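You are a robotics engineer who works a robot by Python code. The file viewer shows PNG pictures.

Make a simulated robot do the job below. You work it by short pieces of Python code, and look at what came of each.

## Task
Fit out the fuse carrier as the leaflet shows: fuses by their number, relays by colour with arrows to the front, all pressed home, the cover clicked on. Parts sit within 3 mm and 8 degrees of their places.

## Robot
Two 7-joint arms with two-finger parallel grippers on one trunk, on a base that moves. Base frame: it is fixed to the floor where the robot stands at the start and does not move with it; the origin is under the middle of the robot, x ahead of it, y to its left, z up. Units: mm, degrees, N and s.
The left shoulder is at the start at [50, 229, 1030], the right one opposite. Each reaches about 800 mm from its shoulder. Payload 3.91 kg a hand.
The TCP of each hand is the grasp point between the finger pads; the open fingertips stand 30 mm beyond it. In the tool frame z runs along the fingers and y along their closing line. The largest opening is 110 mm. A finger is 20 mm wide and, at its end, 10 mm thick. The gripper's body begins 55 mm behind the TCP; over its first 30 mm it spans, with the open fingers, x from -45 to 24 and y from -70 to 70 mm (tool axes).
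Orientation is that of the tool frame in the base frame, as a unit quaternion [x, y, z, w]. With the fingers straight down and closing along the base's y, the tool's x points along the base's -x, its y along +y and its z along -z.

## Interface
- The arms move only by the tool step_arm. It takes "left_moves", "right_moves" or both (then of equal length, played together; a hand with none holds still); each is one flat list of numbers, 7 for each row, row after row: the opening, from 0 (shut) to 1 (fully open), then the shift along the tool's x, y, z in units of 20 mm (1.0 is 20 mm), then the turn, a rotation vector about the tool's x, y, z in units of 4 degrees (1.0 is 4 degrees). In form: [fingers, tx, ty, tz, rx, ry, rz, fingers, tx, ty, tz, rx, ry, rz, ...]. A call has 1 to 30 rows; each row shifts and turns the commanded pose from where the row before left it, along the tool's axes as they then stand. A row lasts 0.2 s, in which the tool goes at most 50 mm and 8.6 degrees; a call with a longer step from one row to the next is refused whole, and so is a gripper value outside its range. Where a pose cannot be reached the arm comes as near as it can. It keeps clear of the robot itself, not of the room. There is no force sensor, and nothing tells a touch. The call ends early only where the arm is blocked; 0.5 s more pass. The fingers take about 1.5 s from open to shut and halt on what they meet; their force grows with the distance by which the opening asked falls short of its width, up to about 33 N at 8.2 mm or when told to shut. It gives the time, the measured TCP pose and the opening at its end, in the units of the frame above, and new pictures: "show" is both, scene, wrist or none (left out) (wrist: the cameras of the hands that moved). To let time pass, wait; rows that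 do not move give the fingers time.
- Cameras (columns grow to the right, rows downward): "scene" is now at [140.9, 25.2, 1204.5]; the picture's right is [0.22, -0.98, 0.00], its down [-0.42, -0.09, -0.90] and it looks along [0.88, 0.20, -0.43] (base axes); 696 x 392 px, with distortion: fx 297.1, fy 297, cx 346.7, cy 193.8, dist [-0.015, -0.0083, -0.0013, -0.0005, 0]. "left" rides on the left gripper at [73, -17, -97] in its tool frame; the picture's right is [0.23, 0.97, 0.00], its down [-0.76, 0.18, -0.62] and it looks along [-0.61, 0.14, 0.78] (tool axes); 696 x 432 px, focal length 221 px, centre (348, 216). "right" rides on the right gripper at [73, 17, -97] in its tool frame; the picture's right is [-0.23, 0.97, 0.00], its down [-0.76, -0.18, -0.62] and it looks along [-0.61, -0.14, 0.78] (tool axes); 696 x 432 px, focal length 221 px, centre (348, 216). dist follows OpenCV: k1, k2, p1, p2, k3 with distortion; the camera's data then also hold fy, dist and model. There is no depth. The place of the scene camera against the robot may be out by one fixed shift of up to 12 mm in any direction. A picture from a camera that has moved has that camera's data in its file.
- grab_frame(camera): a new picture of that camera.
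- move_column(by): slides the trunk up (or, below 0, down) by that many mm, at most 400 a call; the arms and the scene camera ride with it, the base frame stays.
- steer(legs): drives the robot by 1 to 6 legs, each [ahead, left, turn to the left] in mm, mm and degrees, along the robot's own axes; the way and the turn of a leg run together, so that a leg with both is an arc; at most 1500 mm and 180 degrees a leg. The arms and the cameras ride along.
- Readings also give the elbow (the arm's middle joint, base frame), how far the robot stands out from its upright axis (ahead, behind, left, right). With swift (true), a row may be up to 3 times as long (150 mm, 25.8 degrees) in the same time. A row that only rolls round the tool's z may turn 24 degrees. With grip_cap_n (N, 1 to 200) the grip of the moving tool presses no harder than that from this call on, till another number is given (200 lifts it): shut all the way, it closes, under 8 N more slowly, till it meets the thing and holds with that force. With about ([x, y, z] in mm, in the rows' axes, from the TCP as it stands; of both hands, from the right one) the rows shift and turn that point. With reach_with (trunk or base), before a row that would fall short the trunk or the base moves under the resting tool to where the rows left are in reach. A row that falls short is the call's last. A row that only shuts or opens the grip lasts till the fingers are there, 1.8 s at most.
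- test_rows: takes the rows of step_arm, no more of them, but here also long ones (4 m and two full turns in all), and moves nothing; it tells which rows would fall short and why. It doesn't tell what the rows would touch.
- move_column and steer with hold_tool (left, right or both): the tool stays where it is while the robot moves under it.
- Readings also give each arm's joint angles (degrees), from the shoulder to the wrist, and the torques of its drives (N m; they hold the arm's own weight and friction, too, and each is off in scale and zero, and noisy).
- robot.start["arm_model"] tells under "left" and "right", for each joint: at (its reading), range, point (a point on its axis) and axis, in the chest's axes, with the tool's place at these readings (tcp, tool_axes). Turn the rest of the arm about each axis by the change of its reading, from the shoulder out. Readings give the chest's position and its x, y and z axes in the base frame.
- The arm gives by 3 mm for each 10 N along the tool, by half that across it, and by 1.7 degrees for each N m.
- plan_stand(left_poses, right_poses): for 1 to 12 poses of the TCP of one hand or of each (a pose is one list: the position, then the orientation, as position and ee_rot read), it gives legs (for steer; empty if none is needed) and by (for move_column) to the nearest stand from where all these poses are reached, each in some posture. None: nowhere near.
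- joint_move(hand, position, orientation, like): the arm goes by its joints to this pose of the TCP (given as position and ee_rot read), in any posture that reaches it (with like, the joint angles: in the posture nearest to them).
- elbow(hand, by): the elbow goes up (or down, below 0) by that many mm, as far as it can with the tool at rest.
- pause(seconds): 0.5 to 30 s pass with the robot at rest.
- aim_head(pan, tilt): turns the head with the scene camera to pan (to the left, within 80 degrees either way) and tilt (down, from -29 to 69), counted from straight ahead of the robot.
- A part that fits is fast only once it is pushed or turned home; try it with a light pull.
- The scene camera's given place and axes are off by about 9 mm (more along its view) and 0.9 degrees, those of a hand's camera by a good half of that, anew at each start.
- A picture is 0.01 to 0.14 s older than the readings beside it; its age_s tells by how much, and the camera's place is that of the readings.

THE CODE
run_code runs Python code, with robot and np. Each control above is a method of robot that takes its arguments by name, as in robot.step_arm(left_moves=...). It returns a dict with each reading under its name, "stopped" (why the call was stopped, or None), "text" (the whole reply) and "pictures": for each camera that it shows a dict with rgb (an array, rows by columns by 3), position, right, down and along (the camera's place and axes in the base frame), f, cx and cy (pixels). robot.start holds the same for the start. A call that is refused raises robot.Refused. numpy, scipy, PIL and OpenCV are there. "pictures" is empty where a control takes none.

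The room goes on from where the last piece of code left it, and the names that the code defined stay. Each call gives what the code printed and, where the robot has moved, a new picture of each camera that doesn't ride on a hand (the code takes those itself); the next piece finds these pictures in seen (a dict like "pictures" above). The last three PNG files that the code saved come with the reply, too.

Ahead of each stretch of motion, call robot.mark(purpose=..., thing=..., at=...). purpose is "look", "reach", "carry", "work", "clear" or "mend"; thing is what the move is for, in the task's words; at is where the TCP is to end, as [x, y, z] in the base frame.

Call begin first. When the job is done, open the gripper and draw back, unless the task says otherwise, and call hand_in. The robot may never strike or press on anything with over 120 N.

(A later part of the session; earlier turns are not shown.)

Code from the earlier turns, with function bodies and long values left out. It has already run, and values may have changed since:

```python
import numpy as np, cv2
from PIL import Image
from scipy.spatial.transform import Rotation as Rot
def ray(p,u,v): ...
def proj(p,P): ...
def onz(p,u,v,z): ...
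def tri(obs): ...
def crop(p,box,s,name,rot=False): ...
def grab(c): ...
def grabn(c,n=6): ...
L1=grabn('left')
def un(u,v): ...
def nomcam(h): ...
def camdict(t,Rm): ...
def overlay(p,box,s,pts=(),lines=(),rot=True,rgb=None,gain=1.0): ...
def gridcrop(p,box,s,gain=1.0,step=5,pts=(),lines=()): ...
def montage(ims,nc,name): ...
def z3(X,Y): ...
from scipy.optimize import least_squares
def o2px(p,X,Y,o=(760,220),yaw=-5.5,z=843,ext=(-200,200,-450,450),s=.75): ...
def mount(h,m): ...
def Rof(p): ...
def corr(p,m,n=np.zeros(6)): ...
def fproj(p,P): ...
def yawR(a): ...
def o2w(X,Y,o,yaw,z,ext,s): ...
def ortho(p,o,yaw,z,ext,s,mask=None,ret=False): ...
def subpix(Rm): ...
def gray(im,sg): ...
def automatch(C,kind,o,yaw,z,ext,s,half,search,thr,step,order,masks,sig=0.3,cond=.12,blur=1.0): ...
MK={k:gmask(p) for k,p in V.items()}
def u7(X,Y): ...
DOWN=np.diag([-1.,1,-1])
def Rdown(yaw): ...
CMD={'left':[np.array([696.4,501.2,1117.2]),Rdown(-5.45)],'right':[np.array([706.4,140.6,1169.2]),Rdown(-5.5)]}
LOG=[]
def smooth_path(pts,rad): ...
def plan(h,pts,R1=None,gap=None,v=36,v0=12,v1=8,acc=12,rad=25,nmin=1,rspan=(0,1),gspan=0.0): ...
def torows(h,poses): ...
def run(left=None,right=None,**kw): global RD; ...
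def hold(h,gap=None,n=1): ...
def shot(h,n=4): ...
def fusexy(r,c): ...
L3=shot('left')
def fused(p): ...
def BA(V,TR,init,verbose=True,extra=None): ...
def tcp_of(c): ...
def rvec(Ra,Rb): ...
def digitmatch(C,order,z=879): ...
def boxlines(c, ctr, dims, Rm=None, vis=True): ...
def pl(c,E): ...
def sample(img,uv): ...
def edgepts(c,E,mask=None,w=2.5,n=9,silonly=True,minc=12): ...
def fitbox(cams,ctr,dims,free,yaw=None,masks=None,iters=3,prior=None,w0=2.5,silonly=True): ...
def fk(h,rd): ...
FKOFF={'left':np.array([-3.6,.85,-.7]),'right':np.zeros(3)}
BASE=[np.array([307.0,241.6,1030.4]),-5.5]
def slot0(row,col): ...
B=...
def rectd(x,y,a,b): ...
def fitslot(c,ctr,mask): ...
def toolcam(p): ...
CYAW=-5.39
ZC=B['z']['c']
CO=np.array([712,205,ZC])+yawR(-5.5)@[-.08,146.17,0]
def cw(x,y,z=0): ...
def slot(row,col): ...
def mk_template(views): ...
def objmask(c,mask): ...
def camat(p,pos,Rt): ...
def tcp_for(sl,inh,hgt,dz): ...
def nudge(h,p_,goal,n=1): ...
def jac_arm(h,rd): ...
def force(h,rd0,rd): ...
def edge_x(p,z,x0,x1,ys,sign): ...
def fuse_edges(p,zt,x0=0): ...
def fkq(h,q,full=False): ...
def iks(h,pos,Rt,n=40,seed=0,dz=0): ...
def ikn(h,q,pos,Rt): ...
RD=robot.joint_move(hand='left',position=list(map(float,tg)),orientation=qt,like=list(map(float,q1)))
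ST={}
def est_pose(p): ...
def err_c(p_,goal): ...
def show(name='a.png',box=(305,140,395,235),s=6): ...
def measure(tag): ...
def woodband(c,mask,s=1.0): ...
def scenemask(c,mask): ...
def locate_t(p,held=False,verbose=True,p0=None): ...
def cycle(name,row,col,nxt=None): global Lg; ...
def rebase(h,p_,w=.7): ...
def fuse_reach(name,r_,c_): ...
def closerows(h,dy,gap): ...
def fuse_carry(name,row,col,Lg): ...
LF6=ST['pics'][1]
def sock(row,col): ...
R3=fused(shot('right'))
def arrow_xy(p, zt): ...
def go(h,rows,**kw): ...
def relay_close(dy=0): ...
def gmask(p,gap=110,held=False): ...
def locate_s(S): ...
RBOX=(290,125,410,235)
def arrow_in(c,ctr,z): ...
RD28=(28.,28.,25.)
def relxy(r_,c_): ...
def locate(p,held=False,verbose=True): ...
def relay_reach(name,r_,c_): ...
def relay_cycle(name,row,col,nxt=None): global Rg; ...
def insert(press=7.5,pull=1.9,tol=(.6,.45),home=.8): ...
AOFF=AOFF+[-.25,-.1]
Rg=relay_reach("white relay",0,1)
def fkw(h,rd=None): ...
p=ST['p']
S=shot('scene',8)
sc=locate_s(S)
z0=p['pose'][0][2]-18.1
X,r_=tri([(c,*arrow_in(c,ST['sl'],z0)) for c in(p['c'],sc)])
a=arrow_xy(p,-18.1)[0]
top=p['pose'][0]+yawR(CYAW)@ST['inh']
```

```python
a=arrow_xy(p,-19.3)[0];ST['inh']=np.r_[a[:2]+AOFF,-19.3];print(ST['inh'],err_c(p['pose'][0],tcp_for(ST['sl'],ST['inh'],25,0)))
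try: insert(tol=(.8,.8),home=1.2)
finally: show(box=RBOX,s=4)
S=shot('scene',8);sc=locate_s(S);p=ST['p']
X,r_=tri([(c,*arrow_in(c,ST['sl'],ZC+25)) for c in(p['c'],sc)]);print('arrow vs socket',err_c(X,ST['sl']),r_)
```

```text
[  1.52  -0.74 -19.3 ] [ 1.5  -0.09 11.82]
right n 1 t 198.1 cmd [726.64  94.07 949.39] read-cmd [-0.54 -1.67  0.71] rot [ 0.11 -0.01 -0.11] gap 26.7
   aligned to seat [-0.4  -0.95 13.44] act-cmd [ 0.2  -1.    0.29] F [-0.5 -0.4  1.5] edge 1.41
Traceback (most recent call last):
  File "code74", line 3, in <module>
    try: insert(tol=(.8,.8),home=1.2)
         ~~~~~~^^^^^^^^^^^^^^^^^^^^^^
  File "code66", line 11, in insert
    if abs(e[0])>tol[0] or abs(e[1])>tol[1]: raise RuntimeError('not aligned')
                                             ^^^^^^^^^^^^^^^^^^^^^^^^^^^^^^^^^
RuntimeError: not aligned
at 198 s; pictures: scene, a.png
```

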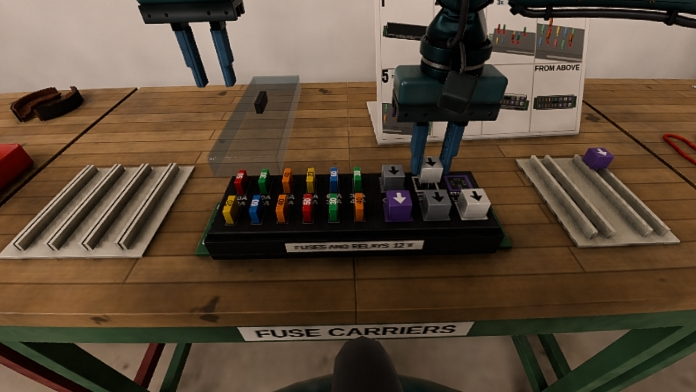

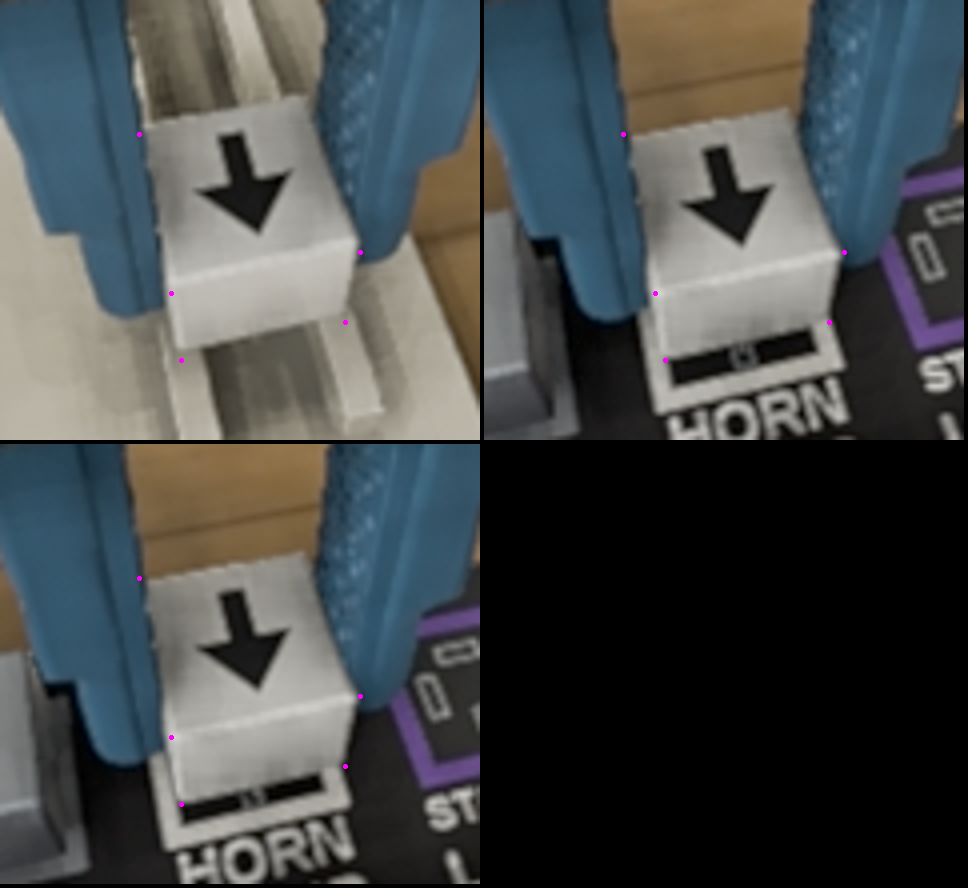

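```python
q,R_=ST['p']['pose'];ST['p']['pose']=(q+yawR(CYAW)@[.25,.4,0],R_)
try: insert(tol=(1.2,1.1),home=1.2)
finally: show(box=RBOX,s=4)
S=shot('scene',8);sc=locate_s(S);p=ST['p']
X,r_=tri([(c,*arrow_in(c,ST['sl'],ZC+25)) for c in(p['c'],sc)]);print('arrow vs socket',err_c(X,ST['sl']),r_)
```

```text
right n 3 t 199.0 cmd [726.84  94.6  939.73] read-cmd [ 0.56 -2.    1.77] rot [ 0.11 -0.01 -0.11] gap 26.7
   started to seat [ 0.13 -0.22  6.27] act-cmd [ 0.59 -0.86  2.77] F [-0.5  0.4 -4.8] edge 1.41
right n 4 t 200.2 cmd [726.84  94.6  924.73] read-cmd [-0.24 -2.4  11.27] rot [-0.01 -0.23 -0.11] gap 26.7
   few marks 10 table-carrier [0.3  0.61 0.31]
   pressed to seat [ 0.19  0.02 -0.  ] act-cmd [ 0.68 -0.62 11.5 ] F [  1.3   3.4 -23.5] edge 1.42
right n 2 t 200.9 cmd [726.84  94.6  938.13] read-cmd [-0.04 -2.4  -2.13] rot [ 0.12  0.11 -0.11] gap 26.7
   few marks 10 table-carrier [0.3  0.44 0.23]
   pulled to seat [ 0.32 -0.12  0.01] act-cmd [ 0.79 -0.78 -1.89] F [-0.7 -0.1  2.8] edge 1.42
arrow vs socket [ 0.32  0.23 24.89] [0.0, 0.0]
at 201 s; pictures: scene, a.png
```

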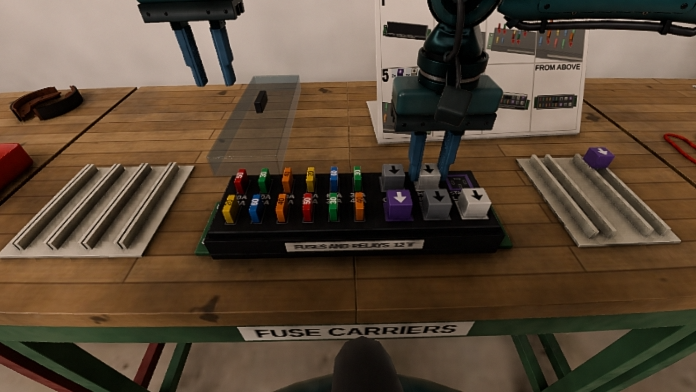

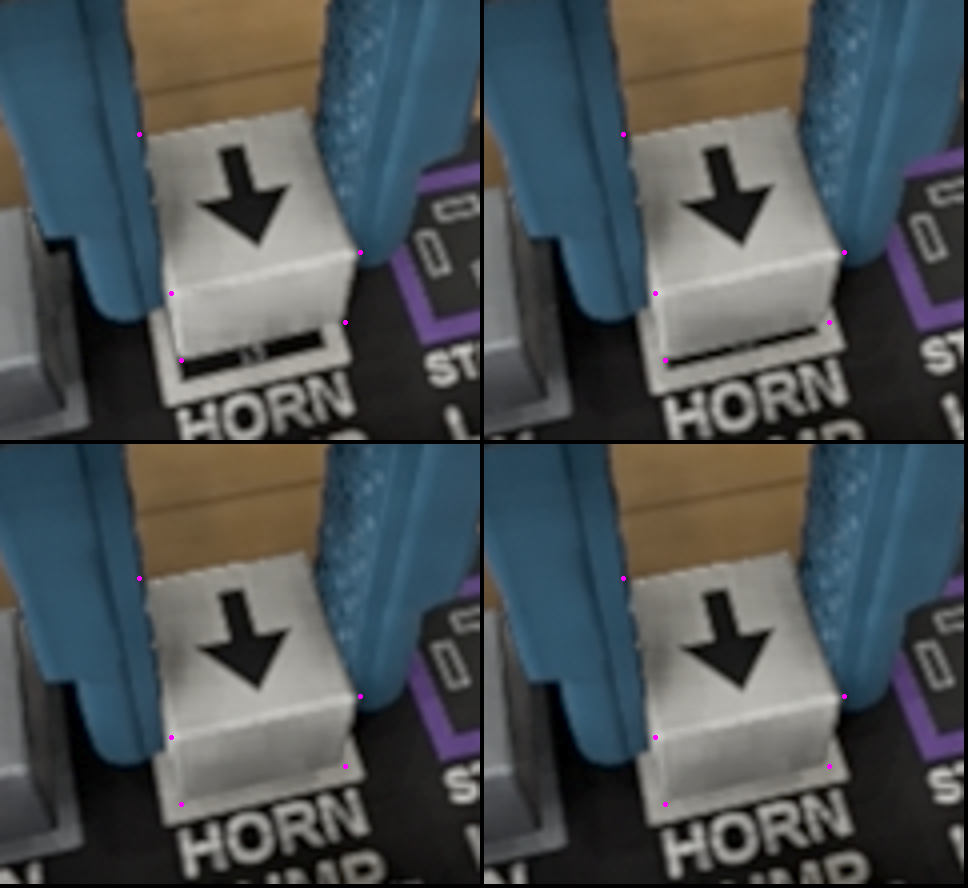

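```python
CMD['right'][0]=CMD['right'][0]+[.4,-.5,0]
Rg=relay_reach("purple relay",2,1)
assert abs(Rg['dy'])<3
AOFF=np.array([.3,-.25])
relay_cycle("purple relay",'B',3)
S=shot('scene',8);sc=locate_s(S);p=ST['p']
X,r_=tri([(c,*arrow_in(c,ST['sl'],ZC+25)) for c in(p['c'],sc)]);print('arrow vs socket',err_c(X,ST['sl']),r_)
```

```text
right n 1 t 201.4 cmd [727.24  94.1  938.13] read-cmd [-1.14 -0.9  -0.43] rot [ 0.12  0.11 -0.11] gap 36.7
right n 15 t 204.7 cmd [ 781.51 -229.88  897.75] read-cmd [-2.51 -1.92  0.25] rot [ 0.23  0.1  -0.11] gap 41.6
  locate_t n 6451 ncc 0.9 vis-fk [-0.32 -0.59  0.55] [ 0.08 -0.1   0.05] sd [0.07 0.14 0.07]
relay from TCP [1.61 0.88] yaw 0.2 tcp-goal [-2.12 -1.39 -0.2 ]
right n 2 t 205.4 cmd [ 780.79 -229.12  897.67] read-cmd [-1.29 -1.18 -0.77] rot [ 0.12  0.11 -0.11] gap 27.0
  locate_t n 6681 ncc 0.87 vis-fk [-0.53 -1.28  0.96] [ 0.09 -0.04 -0.06] sd [0.07 0.14 0.07]
right n 15 t 208.7 cmd [723.56  47.   947.16] read-cmd [ 0.04 -1.2  -0.46] rot [ 0.12  0.11 -0.11] gap 27.0
  locate n 9 rms 0.07 vis-fk [-0.2  -0.23  0.99 -0.01  0.01  0.05]
   few marks 9 table-carrier [-0.07  0.25  0.28]
arrow [ 0.55 -0.36  0.17  0.22] [ 0.6  -0.36  0.09  0.22] inh [  0.9   -0.61 -15.23] err [ 1.32  0.13 -0.09] rot [ 0.03  0.04 -0.13] act-cmd [ 1.28  0.01 -0.09]
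right n 1 t 209.2 cmd [722.87  47.   946.12] read-cmd [-0.37 -1.5  -0.62] rot [ 0.23  0.1  -0.11] gap 27.0
   few marks 9 table-carrier [-0.2   0.13  0.26]
   aligned to seat [-0.83  0.02 13.85] act-cmd [-0.19  0.1  -0.11] F [-0.  -0.  -0.2] edge 0.6
right n 3 t 210.1 cmd [723.7   46.9  935.66] read-cmd [-1.5  -1.2   3.04] rot [ 0.12  0.11 -0.11] gap 27.0
   few marks 6 table-carrier [-0.27  0.26  0.67]
   started to seat [-0.28  0.13  6.62] act-cmd [-0.45  0.26  3.12] F [ 0.3  0.3 -5.3] edge 0.61
right n 4 t 211.2 cmd [723.7   46.9  920.66] read-cmd [-2.5  -1.7  12.24] rot [-0.12 -0.11 -0.23] gap 27.0
   few marks 6 table-carrier [-0.26  0.05  0.7 ]
   pressed to seat [-0.21  0.09  0.47] act-cmd [-0.39  0.21 11.97] F [  2.3   3.6 -23.4] edge 0.62
right n 3 t 212.0 cmd [723.7   46.9  934.53] read-cmd [-2.3  -1.7  -1.63] rot [0. 0. 0.] gap 27.0
   few marks 6 table-carrier [-0.12  0.31  0.72]
   pulled to seat [-0.18  0.18  0.74] act-cmd [-0.35  0.3  -1.63] F [-0.4 -0.7  3. ] edge 0.61
arrow vs socket [ 0.06  0.37 24.85] [0.1, 0.1]
at 212 s; pictures: scene, g.png, a.png
```

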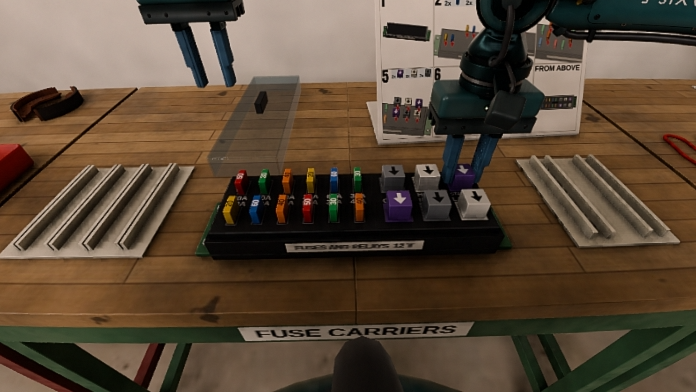

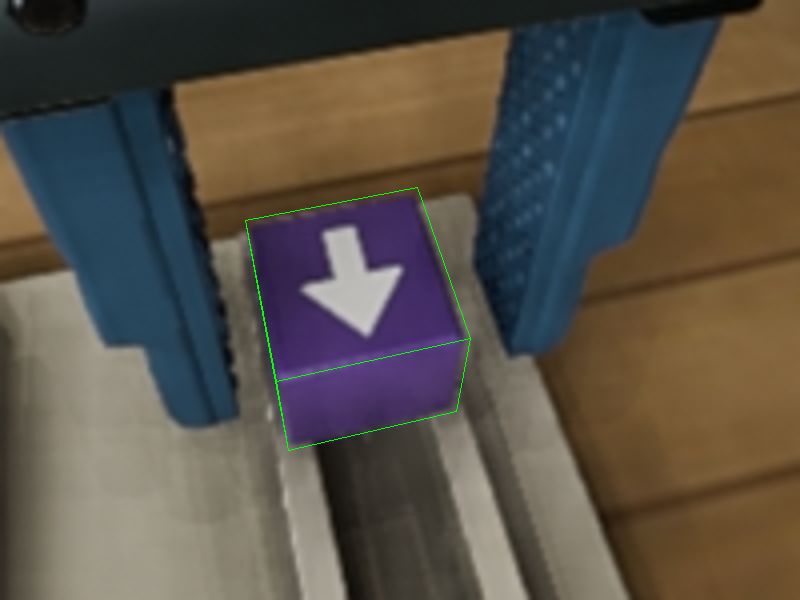

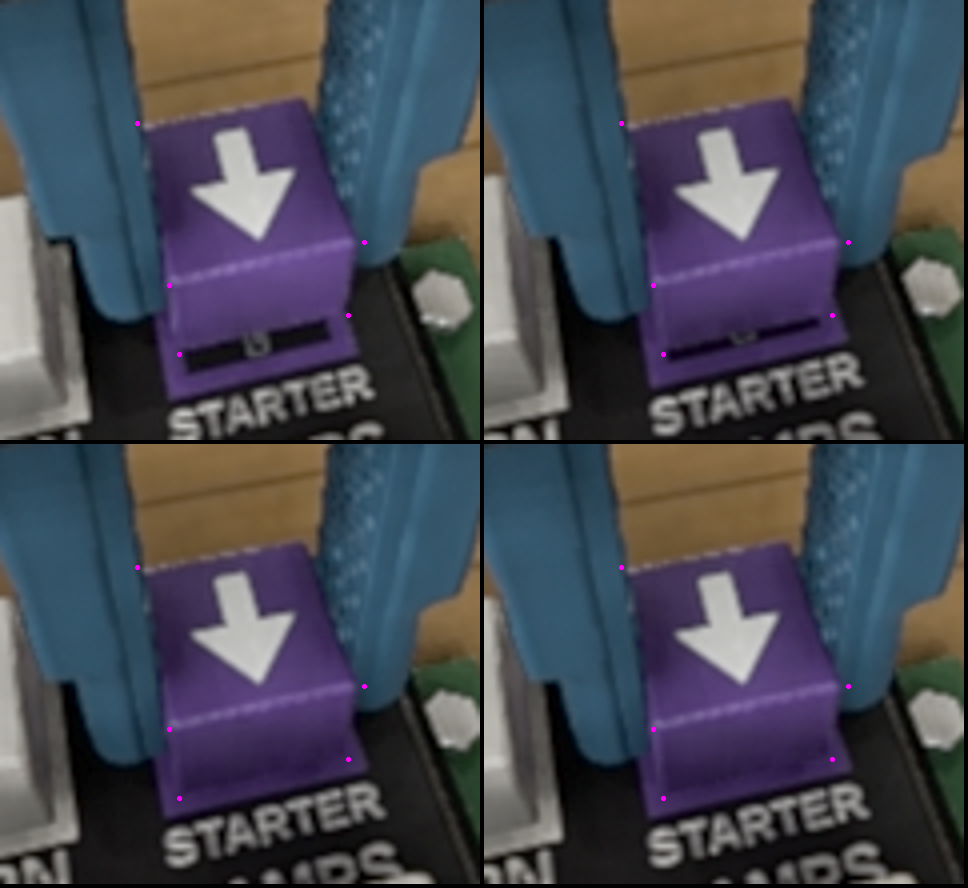

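```python
SC=shot('scene',16);sc=locate_s(SC)
LC2=fused(shot('left',16));locate_t(LC2)
gridcrop(SC,(195,65,315,185),9,1.2,step=10).save('a.png')
gridcrop(LC2,(270,90,410,280),6,1.2,step=10).save('b.png')
gridcrop(L1,(225,170,310,270),10,1.2,step=10).save('c.png')
```

```text
locate_t n 29134 ncc 0.77 vis-fk [ 0.01 -0.02  0.  ] [-0.05  0.01 -0.01] sd [0.07 0.1  0.07]
at 212 s; pictures: a.png, b.png, c.png
```

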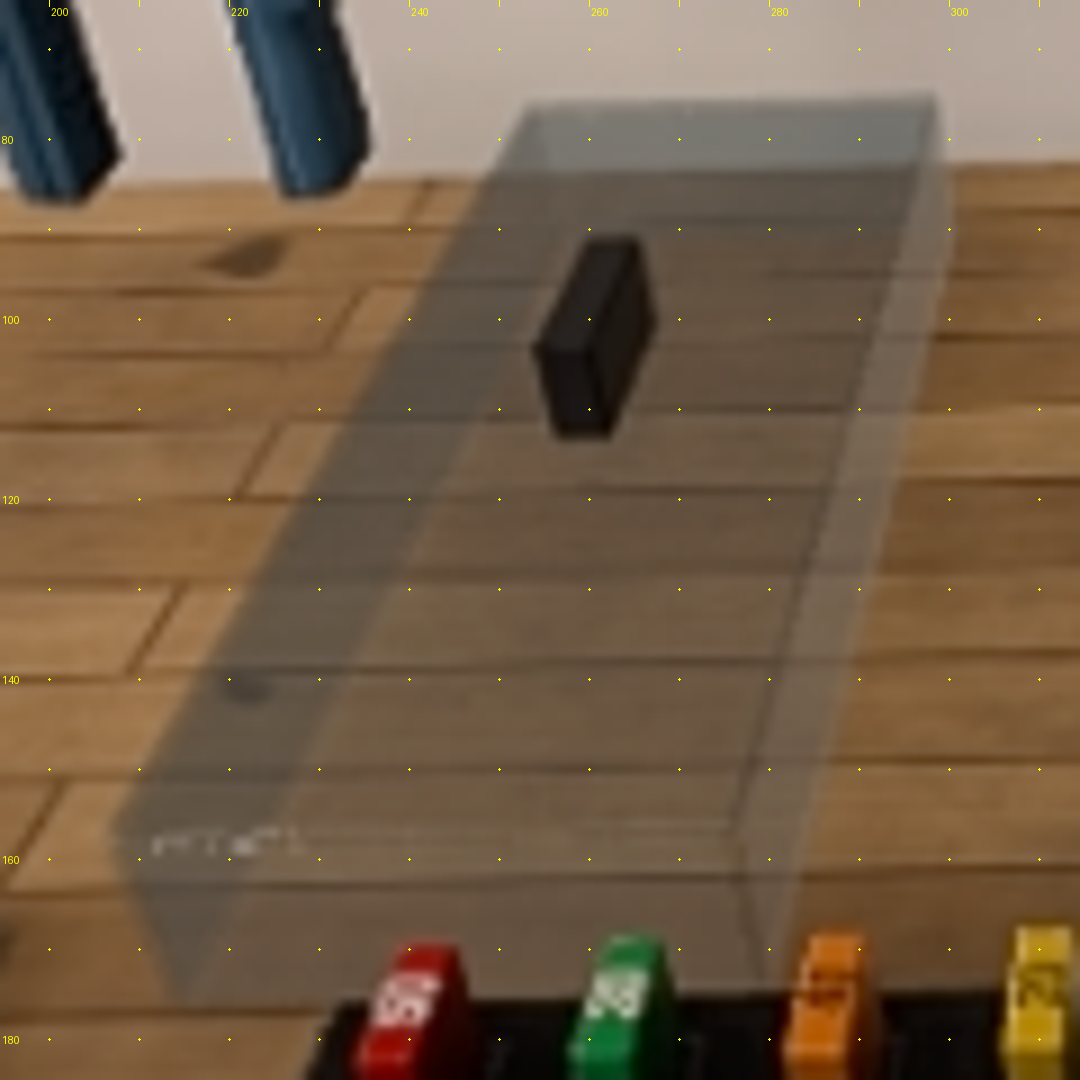

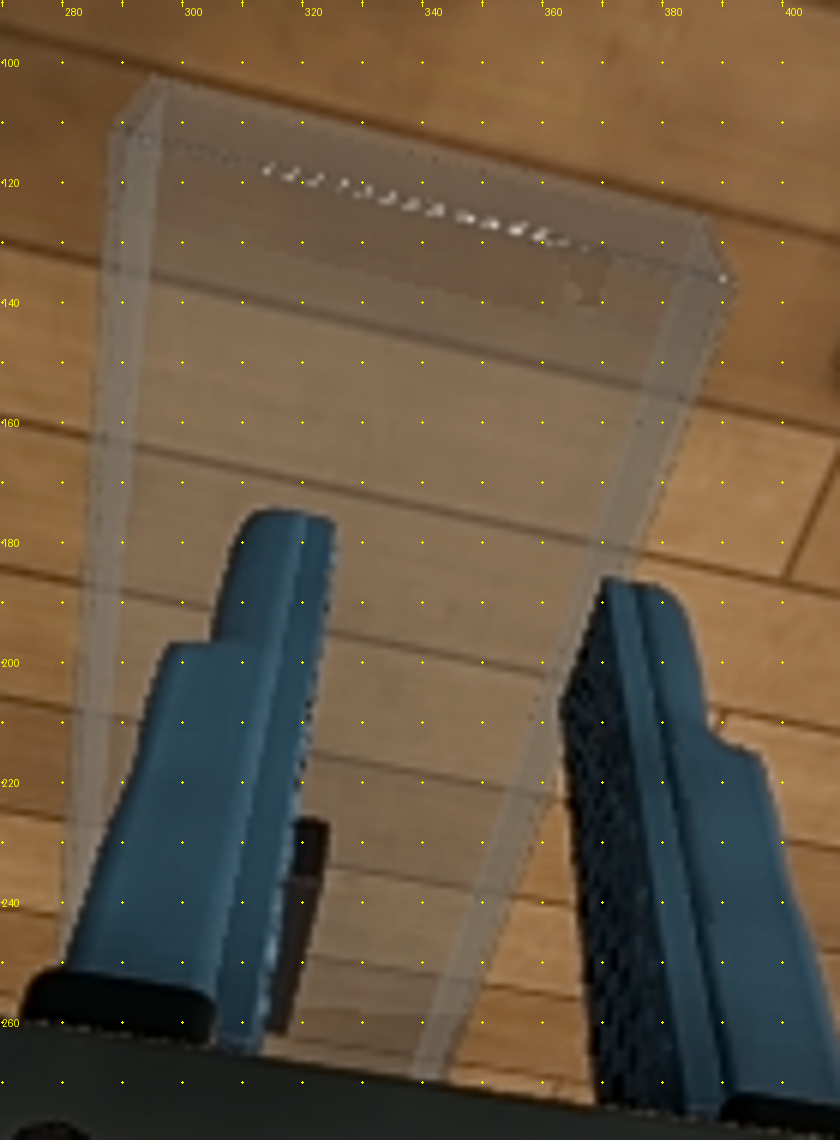

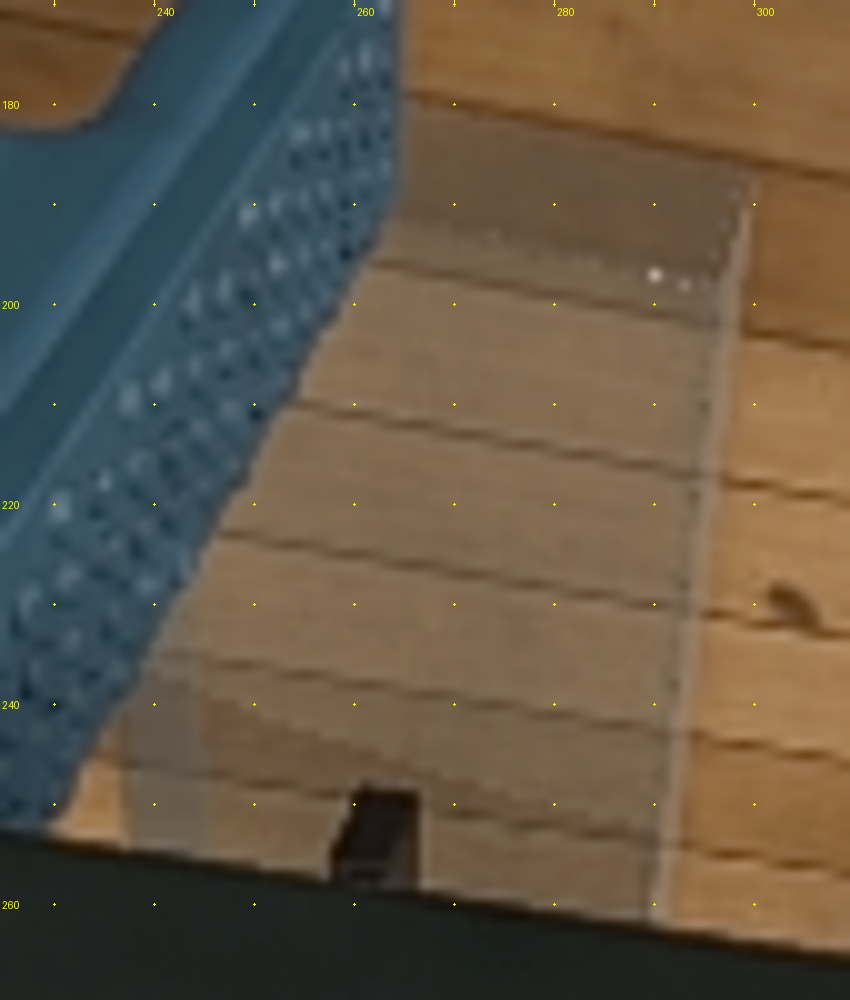

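```python
cl=LC2['c'];ZT=B['z']['t']
obs=[(sc,(-1,1,0),(206.7,157.3)),(sc,(-1,1,1),(214.5,175.7)),(sc,(1,1,0),(253.2,76.0)),(sc,(1,-1,0),(298.7,74.8)),(sc,(-1,-1,0),(277,156.3)),(sc,(1,-1,1),(300.8,87.5)),
 (cl,(-1,1,0),(392.7,136.7)),(cl,(-1,1,1),(387.8,125.8)),(cl,(-1,-1,0),(287.7,110.7)),(cl,(-1,-1,1),(294.7,102.0))]
def cn(x,k): return np.r_[x[:2],ZT+x[4]]+yawR(x[5])@[k[0]*x[2]/2,k[1]*x[3]/2,-x[4]*k[2]]
s=least_squares(lambda x:np.concatenate([fproj(c,cn(x,k))[0]-u for c,k,u in obs]),[1020,340,360,115,40,CYAW]);print(s.x,s.fun);cv0=s.x
import functools
_ep=edgepts
def edgepts(c,E,mask=None,w=2.5,n=9,silonly=True,minc=12): return _ep(c,E,mask,w,25,silonly,8)
cs=[sc,cl,B['C']['L1'],B['C']['L2'],B['C']['R1']];ms=[None,gmask(LC2,29.7),MK['L1'],MK['L2'],MK['R1']]
xc,e,n=fitbox(cs,np.r_[cv0[:2],ZT+cv0[4]],cv0[2:5],[0,1,2,3,4,5,6],yaw=cv0[5],masks=ms,w0=2);print('cover',xc,e,n,'bottom',xc[2]-xc[5])
xh,e,n=fitbox(cs[:3],xc[:3]+[0,0,20],(60,12,20),[0,1,2,3,4,5],yaw=xc[6],masks=ms,w0=3.5);print('handle',xh,e,n,'bottom',xh[2]-xh[5])
def cl_(c): return pl(c,boxlines(c,xc[:3],xc[3:6],yawR(xc[6]),vis=False))+pl(c,boxlines(c,xh[:3],xh[3:6],yawR(xh[6])))
montage([overlay(SC,(195,65,315,185),6,lines=cl_(sc),rot=False),overlay(LC2,(270,90,410,280),4,lines=cl_(cl))],2,'a.png')
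# carrier rim
ims=[overlay(L3,(0,0,200,240),3,gain=2.6),overlay(R3,(440,0,696,190),3,gain=2.6),overlay(SC,(195,185,275,265),8,gain=2.6,rot=False),overlay(SC,(450,180,530,260),8,gain=2.6,rot=False)]
montage(ims,2,'b.png')
```

```text
[1035.52  351.91  370.78  118.73   39.4    -5.28] [-0.21  0.83 -0.69  0.66  0.33 -0.71  0.29 -0.57 -0.12  0.23 -0.05  1.44 -0.31 -0.21 -0.12 -0.09 -0.11  0.4  -0.11  0.56]
cover [1029.52  352.21  878.71  358.8   117.36   45.77   -5.38] 0.285874945983142 258 bottom 832.9453036995335
handle [1031.55  352.14  901.48   59.18   12.7    22.23   -5.38] 0.04881966740291293 31 bottom 879.2422083049312
at 212 s; pictures: a.png, b.png
```

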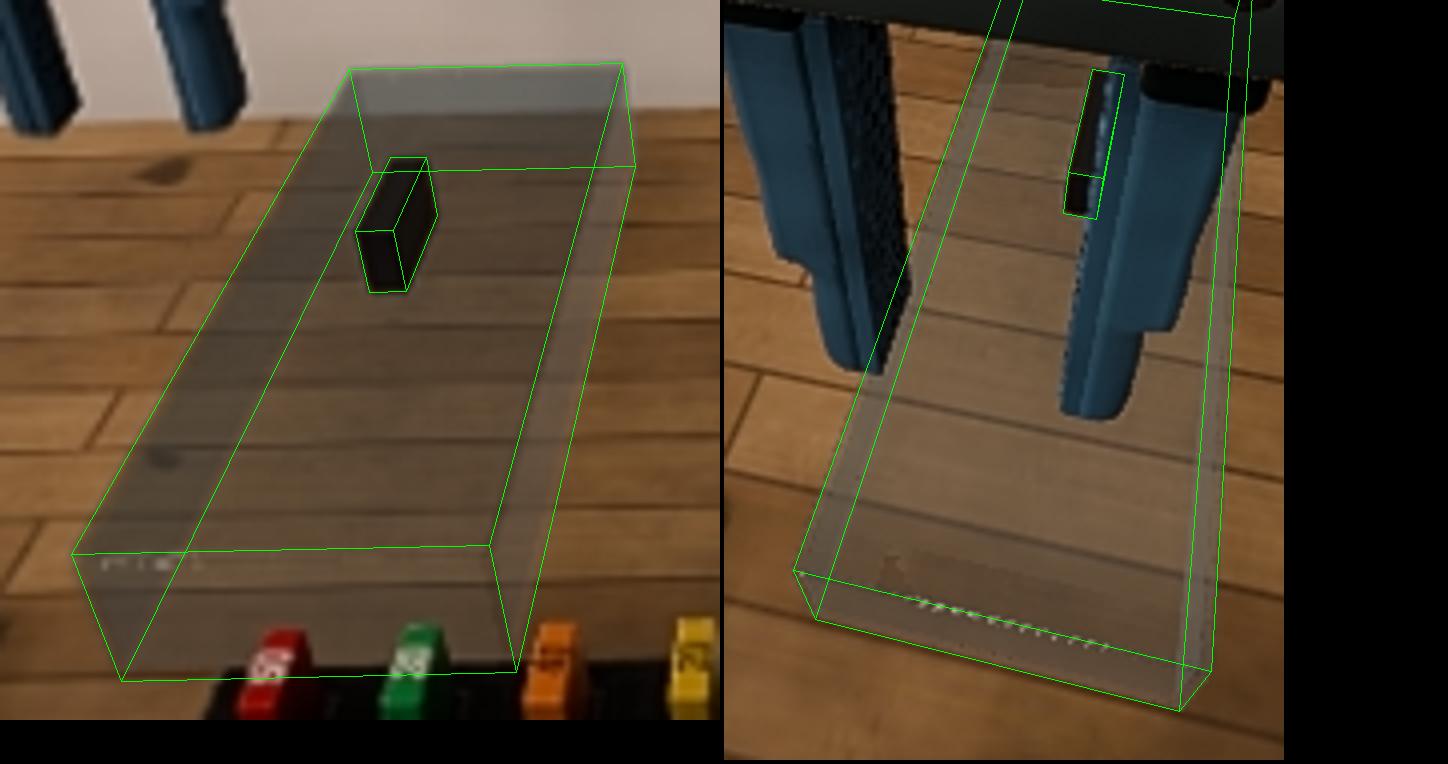

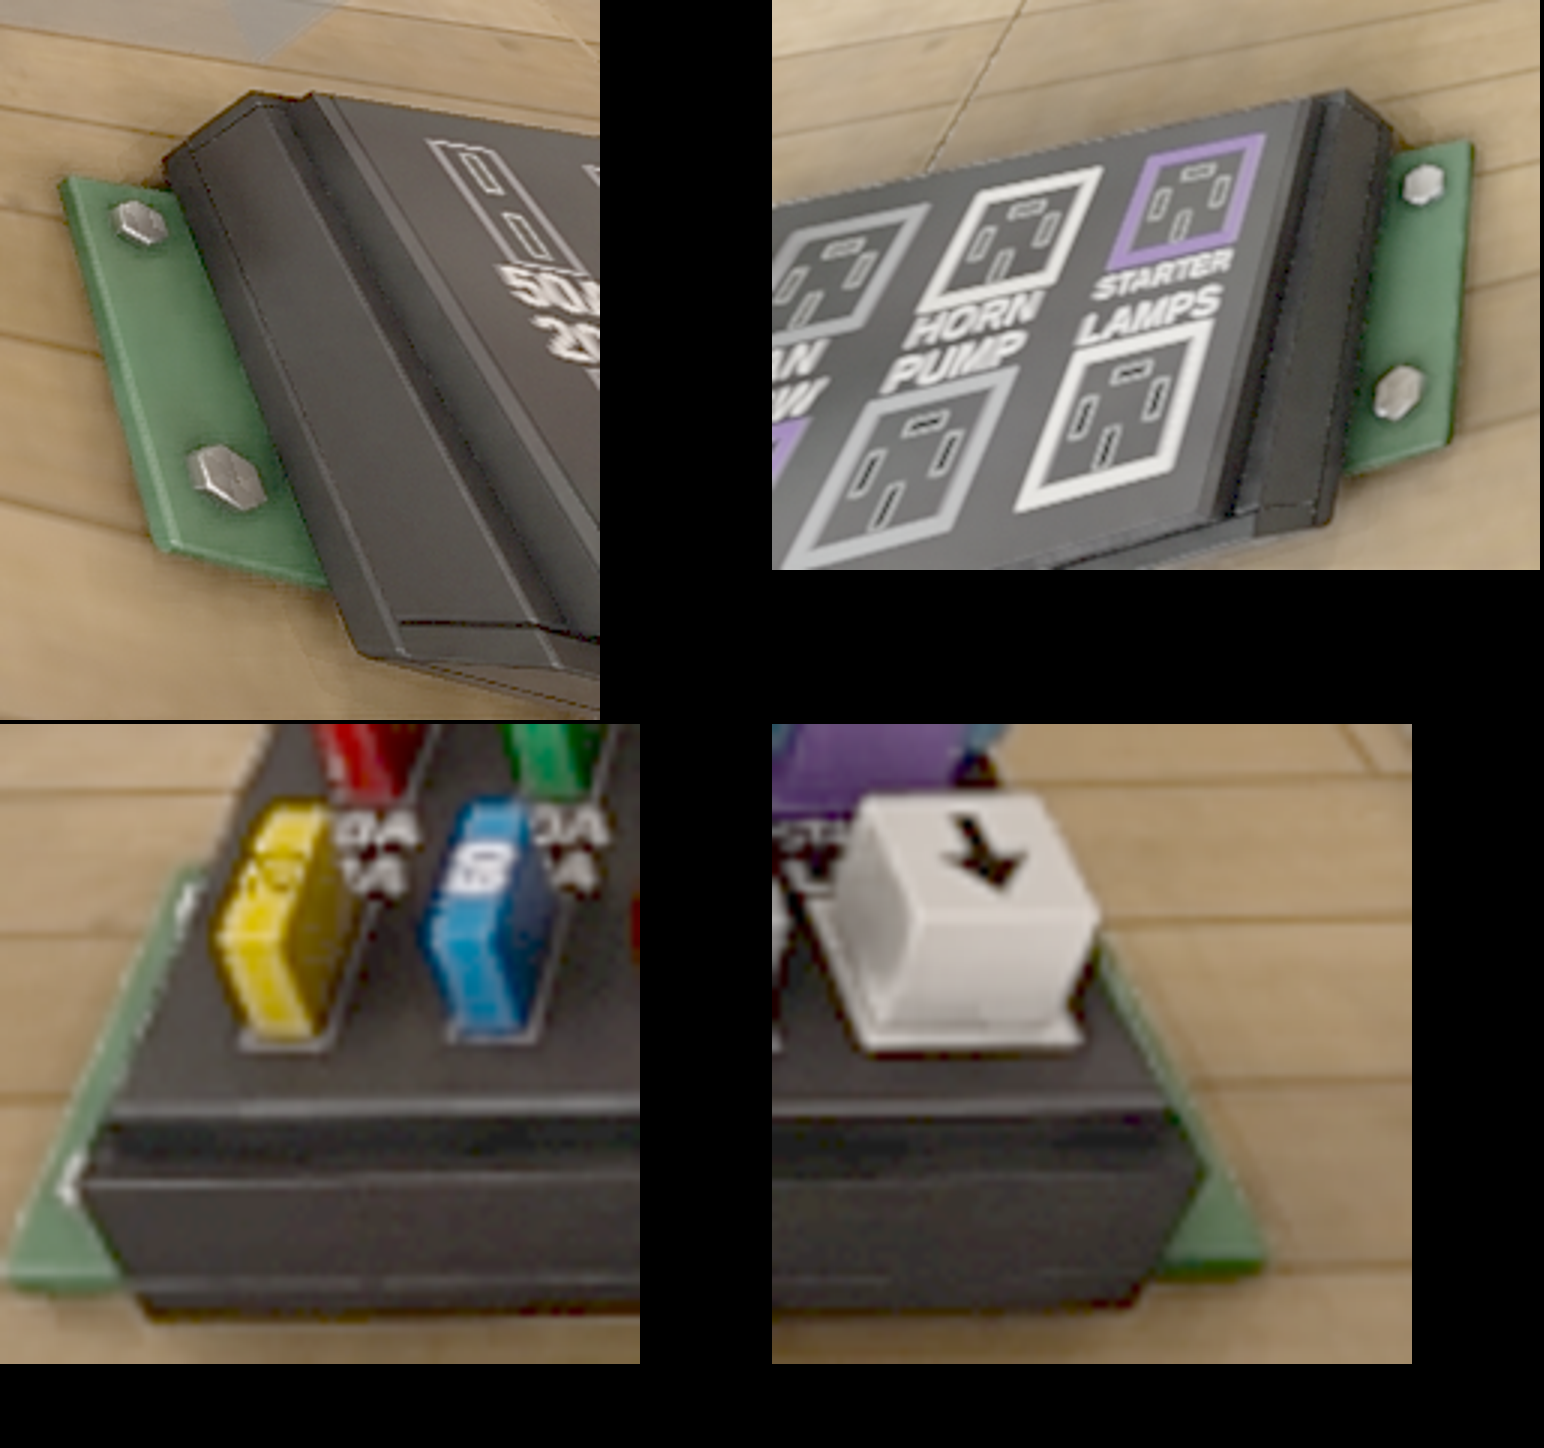

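```python
cs=[B['C'][k] for k in('L2','L3','L4','L6','R1','S2','L1')]+[R3['c']]
def gam(c):
    q=dict(c);q['rgb']=(255*(c['rgb']/255.)**(1/2.0)).astype(np.uint8);return q
ms=[MK[k] for k in('L2','L3','L4','L6','R1','S2','L1')]+[gmask(R3,41.6)]
ctr=cw(0,-152)
# ledge: outer corner lines, read in the enlarged pictures
def u3(X,Y): return 200-(X+.5)/3-.5,240-(Y+.5)/3-.5
def r3(X,Y): return 696-(X-772+.5)/3-.5,190-(Y+.5)/3-.5
o=[(B['C']['L3'],(1,1),u3(252,92)),(B['C']['L3'],(-1,1),u3(558,667)),(R3['c'],(1,-1),r3(1345,90)),(R3['c'],(-1,-1),r3(1253,534)),
   (sc,(-1,1),(195+80/8-.5,185+(1184-724)/8-.5)),(sc,(-1,-1),(450+(1205-772)/8-.5,180+(1168-724)/8-.5))]
s=least_squares(lambda x:np.concatenate([fproj(c,cw(x[0]+k[0]*x[2]/2,x[1]+k[1]*x[3]/2,x[4]))[0]-u for c,k,u in o]),[0,-152,117,364,-12]);print('ledge',s.x,s.fun);LEDGE=s.x
ims=[]
for c,box,s_ in((B['C']['L3'],(0,0,200,240),3),(R3['c'],(440,0,696,190),3),(B['C']['L6'],(280,60,460,260),4)):
    L=pl(c,boxlines(c,cw(s.x[0],s.x[1],s.x[4]),(s.x[2],s.x[3],.01),yawR(CYAW)))
    ims.append(overlay(c,box,s_,gain=2.6,lines=L))
montage(ims,2,'a.png')
im=ortho(gam(LF6['c']),CO,CYAW,ZC,(-70,70,-345,-290),6);im2=ortho(gam(B['C']['L2']),CO,CYAW,ZC,(-70,70,-10,45),6);im3=ortho(gam(R3['c']),CO,CYAW,ZC,(-70,70,-345,-290),6);im4=ortho(gam(B['C']['L6']),CO,CYAW,ZC,(-70,70,-10,45),6)
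Image.fromarray(np.hstack([im2,im4,im,im3])).save('b.png')
TH=22
def Rlean(yaw,th=TH): return yawR(yaw)@Rot.from_euler('y',-th,degrees=True).as_matrix()@DOWN
HC=np.array([1031.3,352.1,901.4])
Rp_=Rlean(CYAW);print(Rp_[:,2])
gt=HC-[0,0,7]-Rp_[:,2]*21;print(gt,'tip corners z',[(gt+Rp_@[a,0,30])[2] for a in(10,-10)])
Rq=Rlean(CYAW-90);pt=cw(0,-152,30+22.4-7)-Rq[:,2]*21
ps=[(gt+[-15,0,50],Rp_,.3),(gt,Rp_,.3),(gt+[0,0,95],Rp_,0),(np.array([780,345,1005]),Rlean(CYAW-15),0),(np.array([720,290,1005]),Rlean(CYAW-65),0),(pt+[0,0,60],Rq,0),(pt-[0,0,12],Rq,0)]
pr=[(CMD['right'][0]+[0,0,50],Rdown(CYAW),.3)]+[(np.array([660,-170,1020.]),Rdown(CYAW),.5)]*6
print(robot.test_rows(left_moves=torows('left',ps),right_moves=torows('right',pr))['text'])
q=RD['left_joint angles']
for a,b_,_ in ps: q=ikn('left',q,a,b_);print(q)
```

```text
ledge [   0.07 -153.09  122.28  365.85  -11.3 ] [-0.23 -0.2  -0.06  0.56 -0.41  0.27  0.28 -0.37 -0.19  0.27  0.15  0.56]
[ 0.37 -0.04 -0.93]
[1023.47  352.84  913.87] tip corners z [np.float64(882.3092793747398), np.float64(889.801411243058)]
every row is in reach
[ 107.62   14.81 -108.88   42.63  102.06  -73.44   26.86]
[ 102.01   12.66 -109.51   37.75  101.36  -69.09   24.77]
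[ 107.79    5.03 -106.71   20.74  104.54  -80.1    15.15]
[ 127.23   42.88 -106.69  110.03  101.47  -75.78   50.37]
[120.2   42.86 -96.62 112.78 113.87 -72.59   4.97]
[115.27  27.5  -91.12  99.58 120.31 -75.46 -17.11]
[109.46  28.75 -96.21 105.22 113.11 -67.52 -15.76]
at 212 s; pictures: scene, a.png, b.png
```

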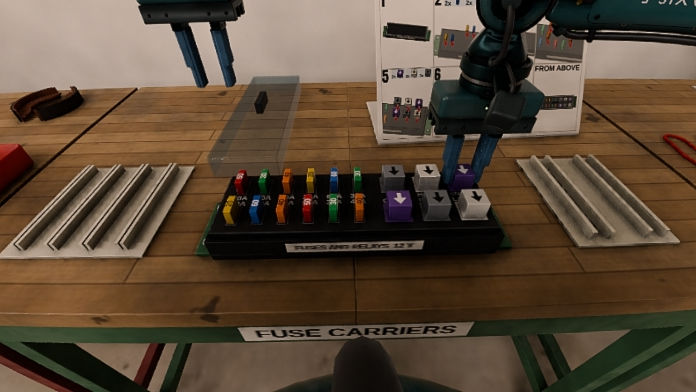

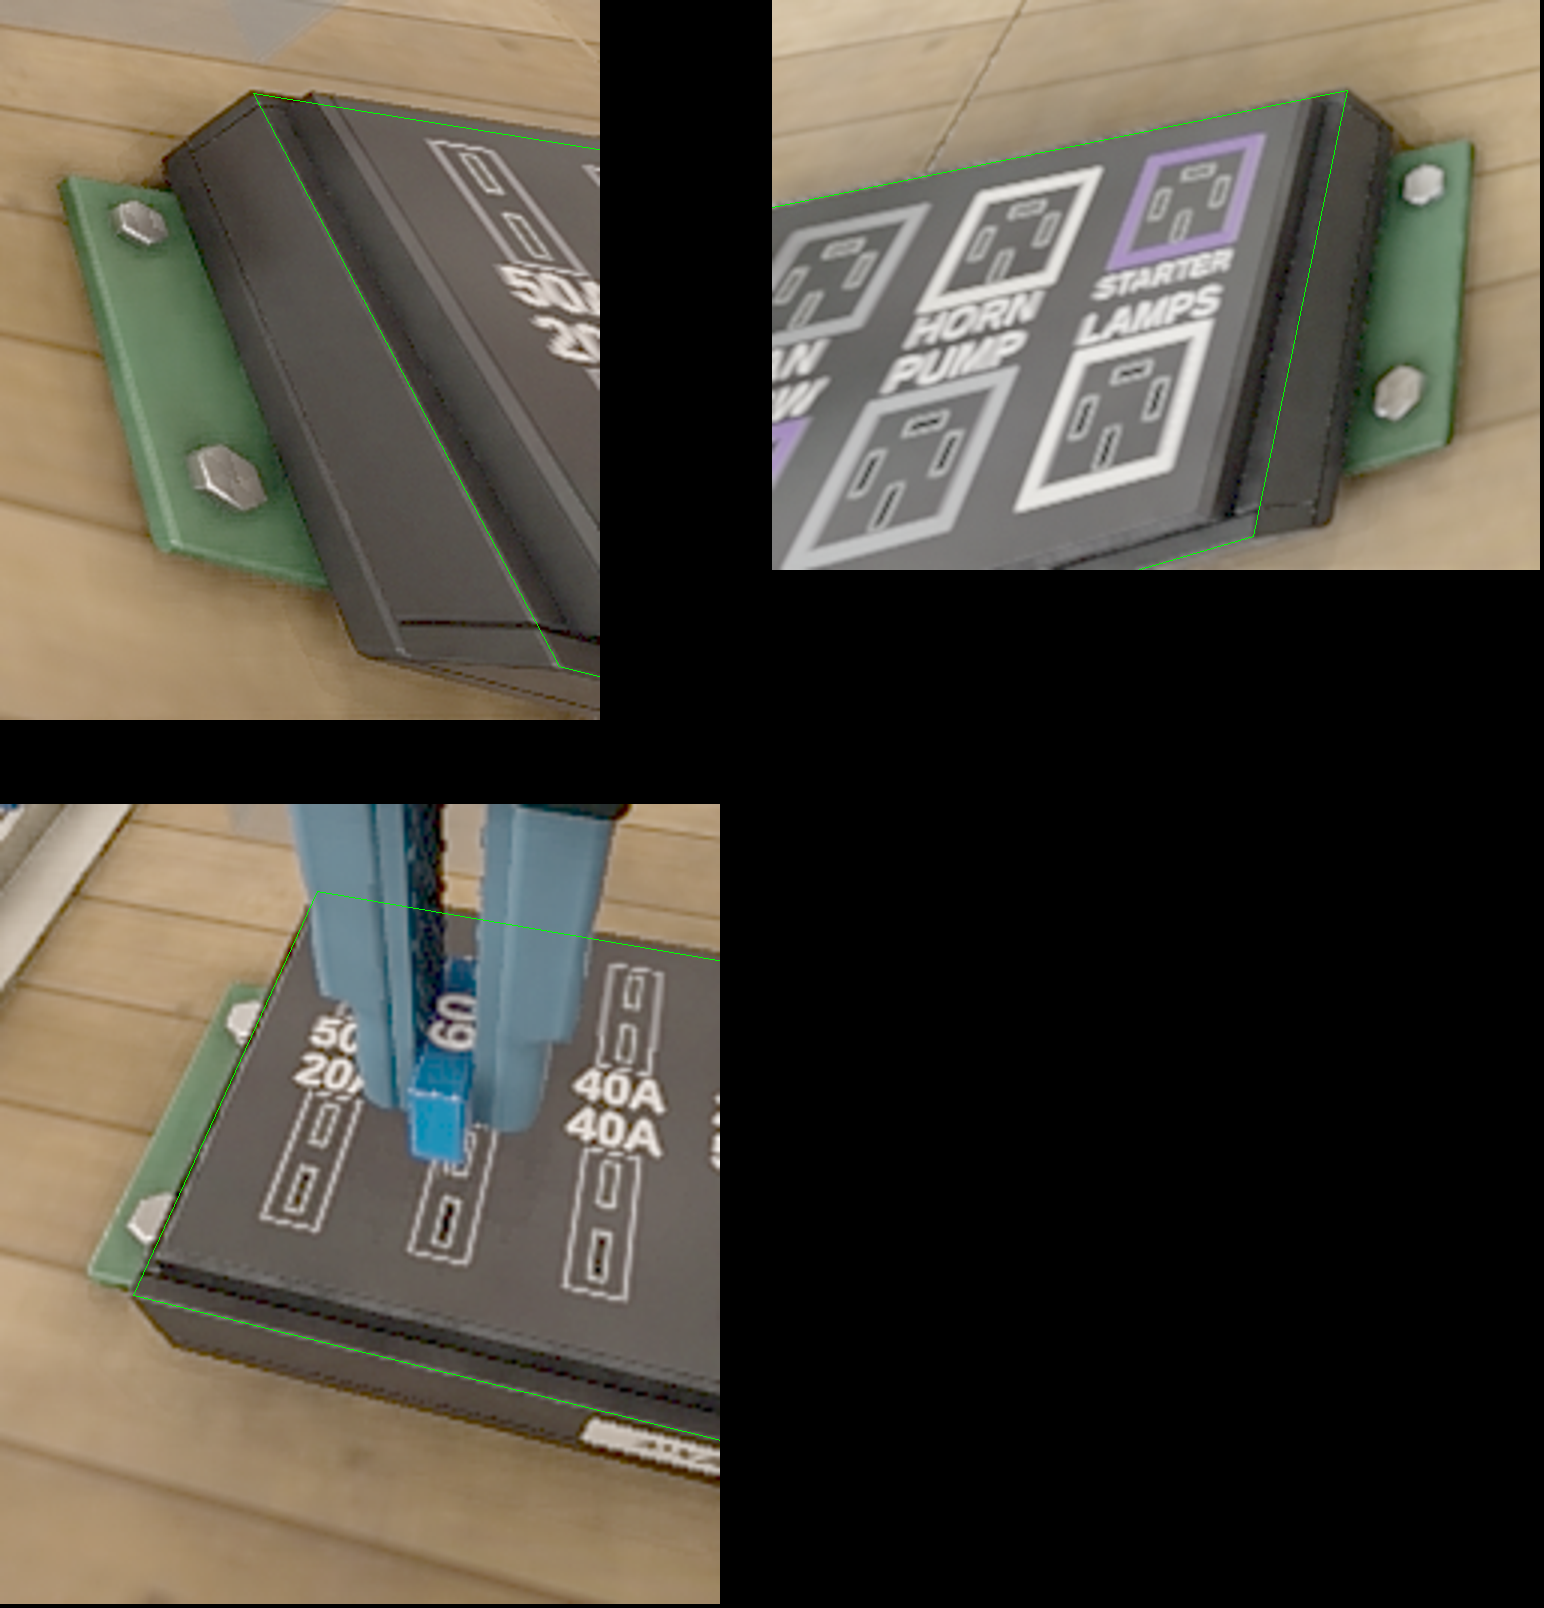

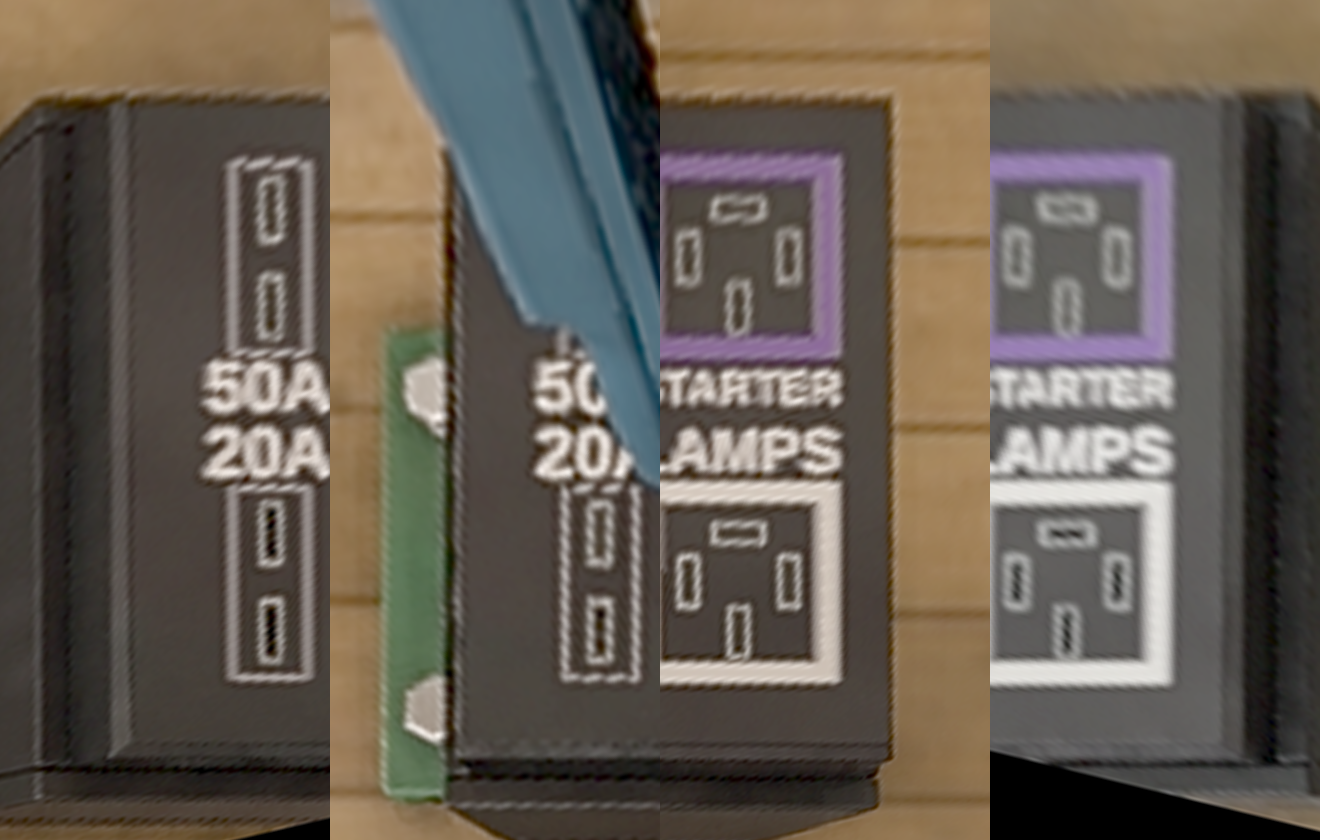

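```python
c0=CMD['right'][0].copy()
robot.mark(purpose="clear",thing="purple relay",at=list(c0))
go('right',hold('right',37))
rebase('left',LC2['pose'][0],.7)
gt=HC-[0,0,6]-Rp_[:,2]*21
robot.mark(purpose="reach",thing="cover handle",at=list(gt))
pl_=plan('left',[gt+[-14,1.3,45],gt],Rp_,v=30,v0=10,v1=2.5,acc=6,rad=30,rspan=(0,.8))
pr=plan('right',[c0+[0,0,55],[660,-175,1030]],v=36,v0=11,v1=5,acc=9,rad=25,nmin=len(pl_))
run(pl_,pr)
Lh=fused(shot('left',8));pe,Re=locate_t(Lh);c=Lh['c'];print('tcp-goal',pe-gt,rvec(Re,Rp_))
SC2=shot('scene',8);sc2=locate_s(SC2)
def cl_(c,xc,xh): return pl(c,boxlines(c,xc[:3],xc[3:6],yawR(xc[6]),vis=False))+pl(c,boxlines(c,xh[:3],xh[3:6],yawR(xh[6])))
overlay(Lh,(250,100,450,280),6,gain=1.6,lines=pl(c,boxlines(c,xh[:3],xh[3:6],yawR(xh[6])))).save('a.png')
crop(Lh,(0,0,696,432),2,'b.png',True)
```

```text
right n 1 t 212.6 cmd [723.7   46.9  934.53] read-cmd [-1.3  -1.5   0.27] rot [ 0.11 -0.01  0.  ] gap 36.7
left n 12 t 215.4 cmd [1023.47  352.84  914.87] read-cmd [-0.37  0.76  1.73] rot [-0.13  0.2   0.11] gap 29.7
right n 12 t 215.4 cmd [ 660. -175. 1030.] read-cmd [-2.1 -0.3  0.4] rot [ 0.11 -0.01  0.  ] gap 36.7
  locate_t n 17320 ncc 0.69 vis-fk [-0.88 -0.5   0.03] [ 0.01 -0.01 -0.05] sd [0.1  0.13 0.09]
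tcp-goal [-0.81 -0.46 -0.03] [-0.17  0.28  0.04]
at 215 s; pictures: scene, a.png, b.png
```

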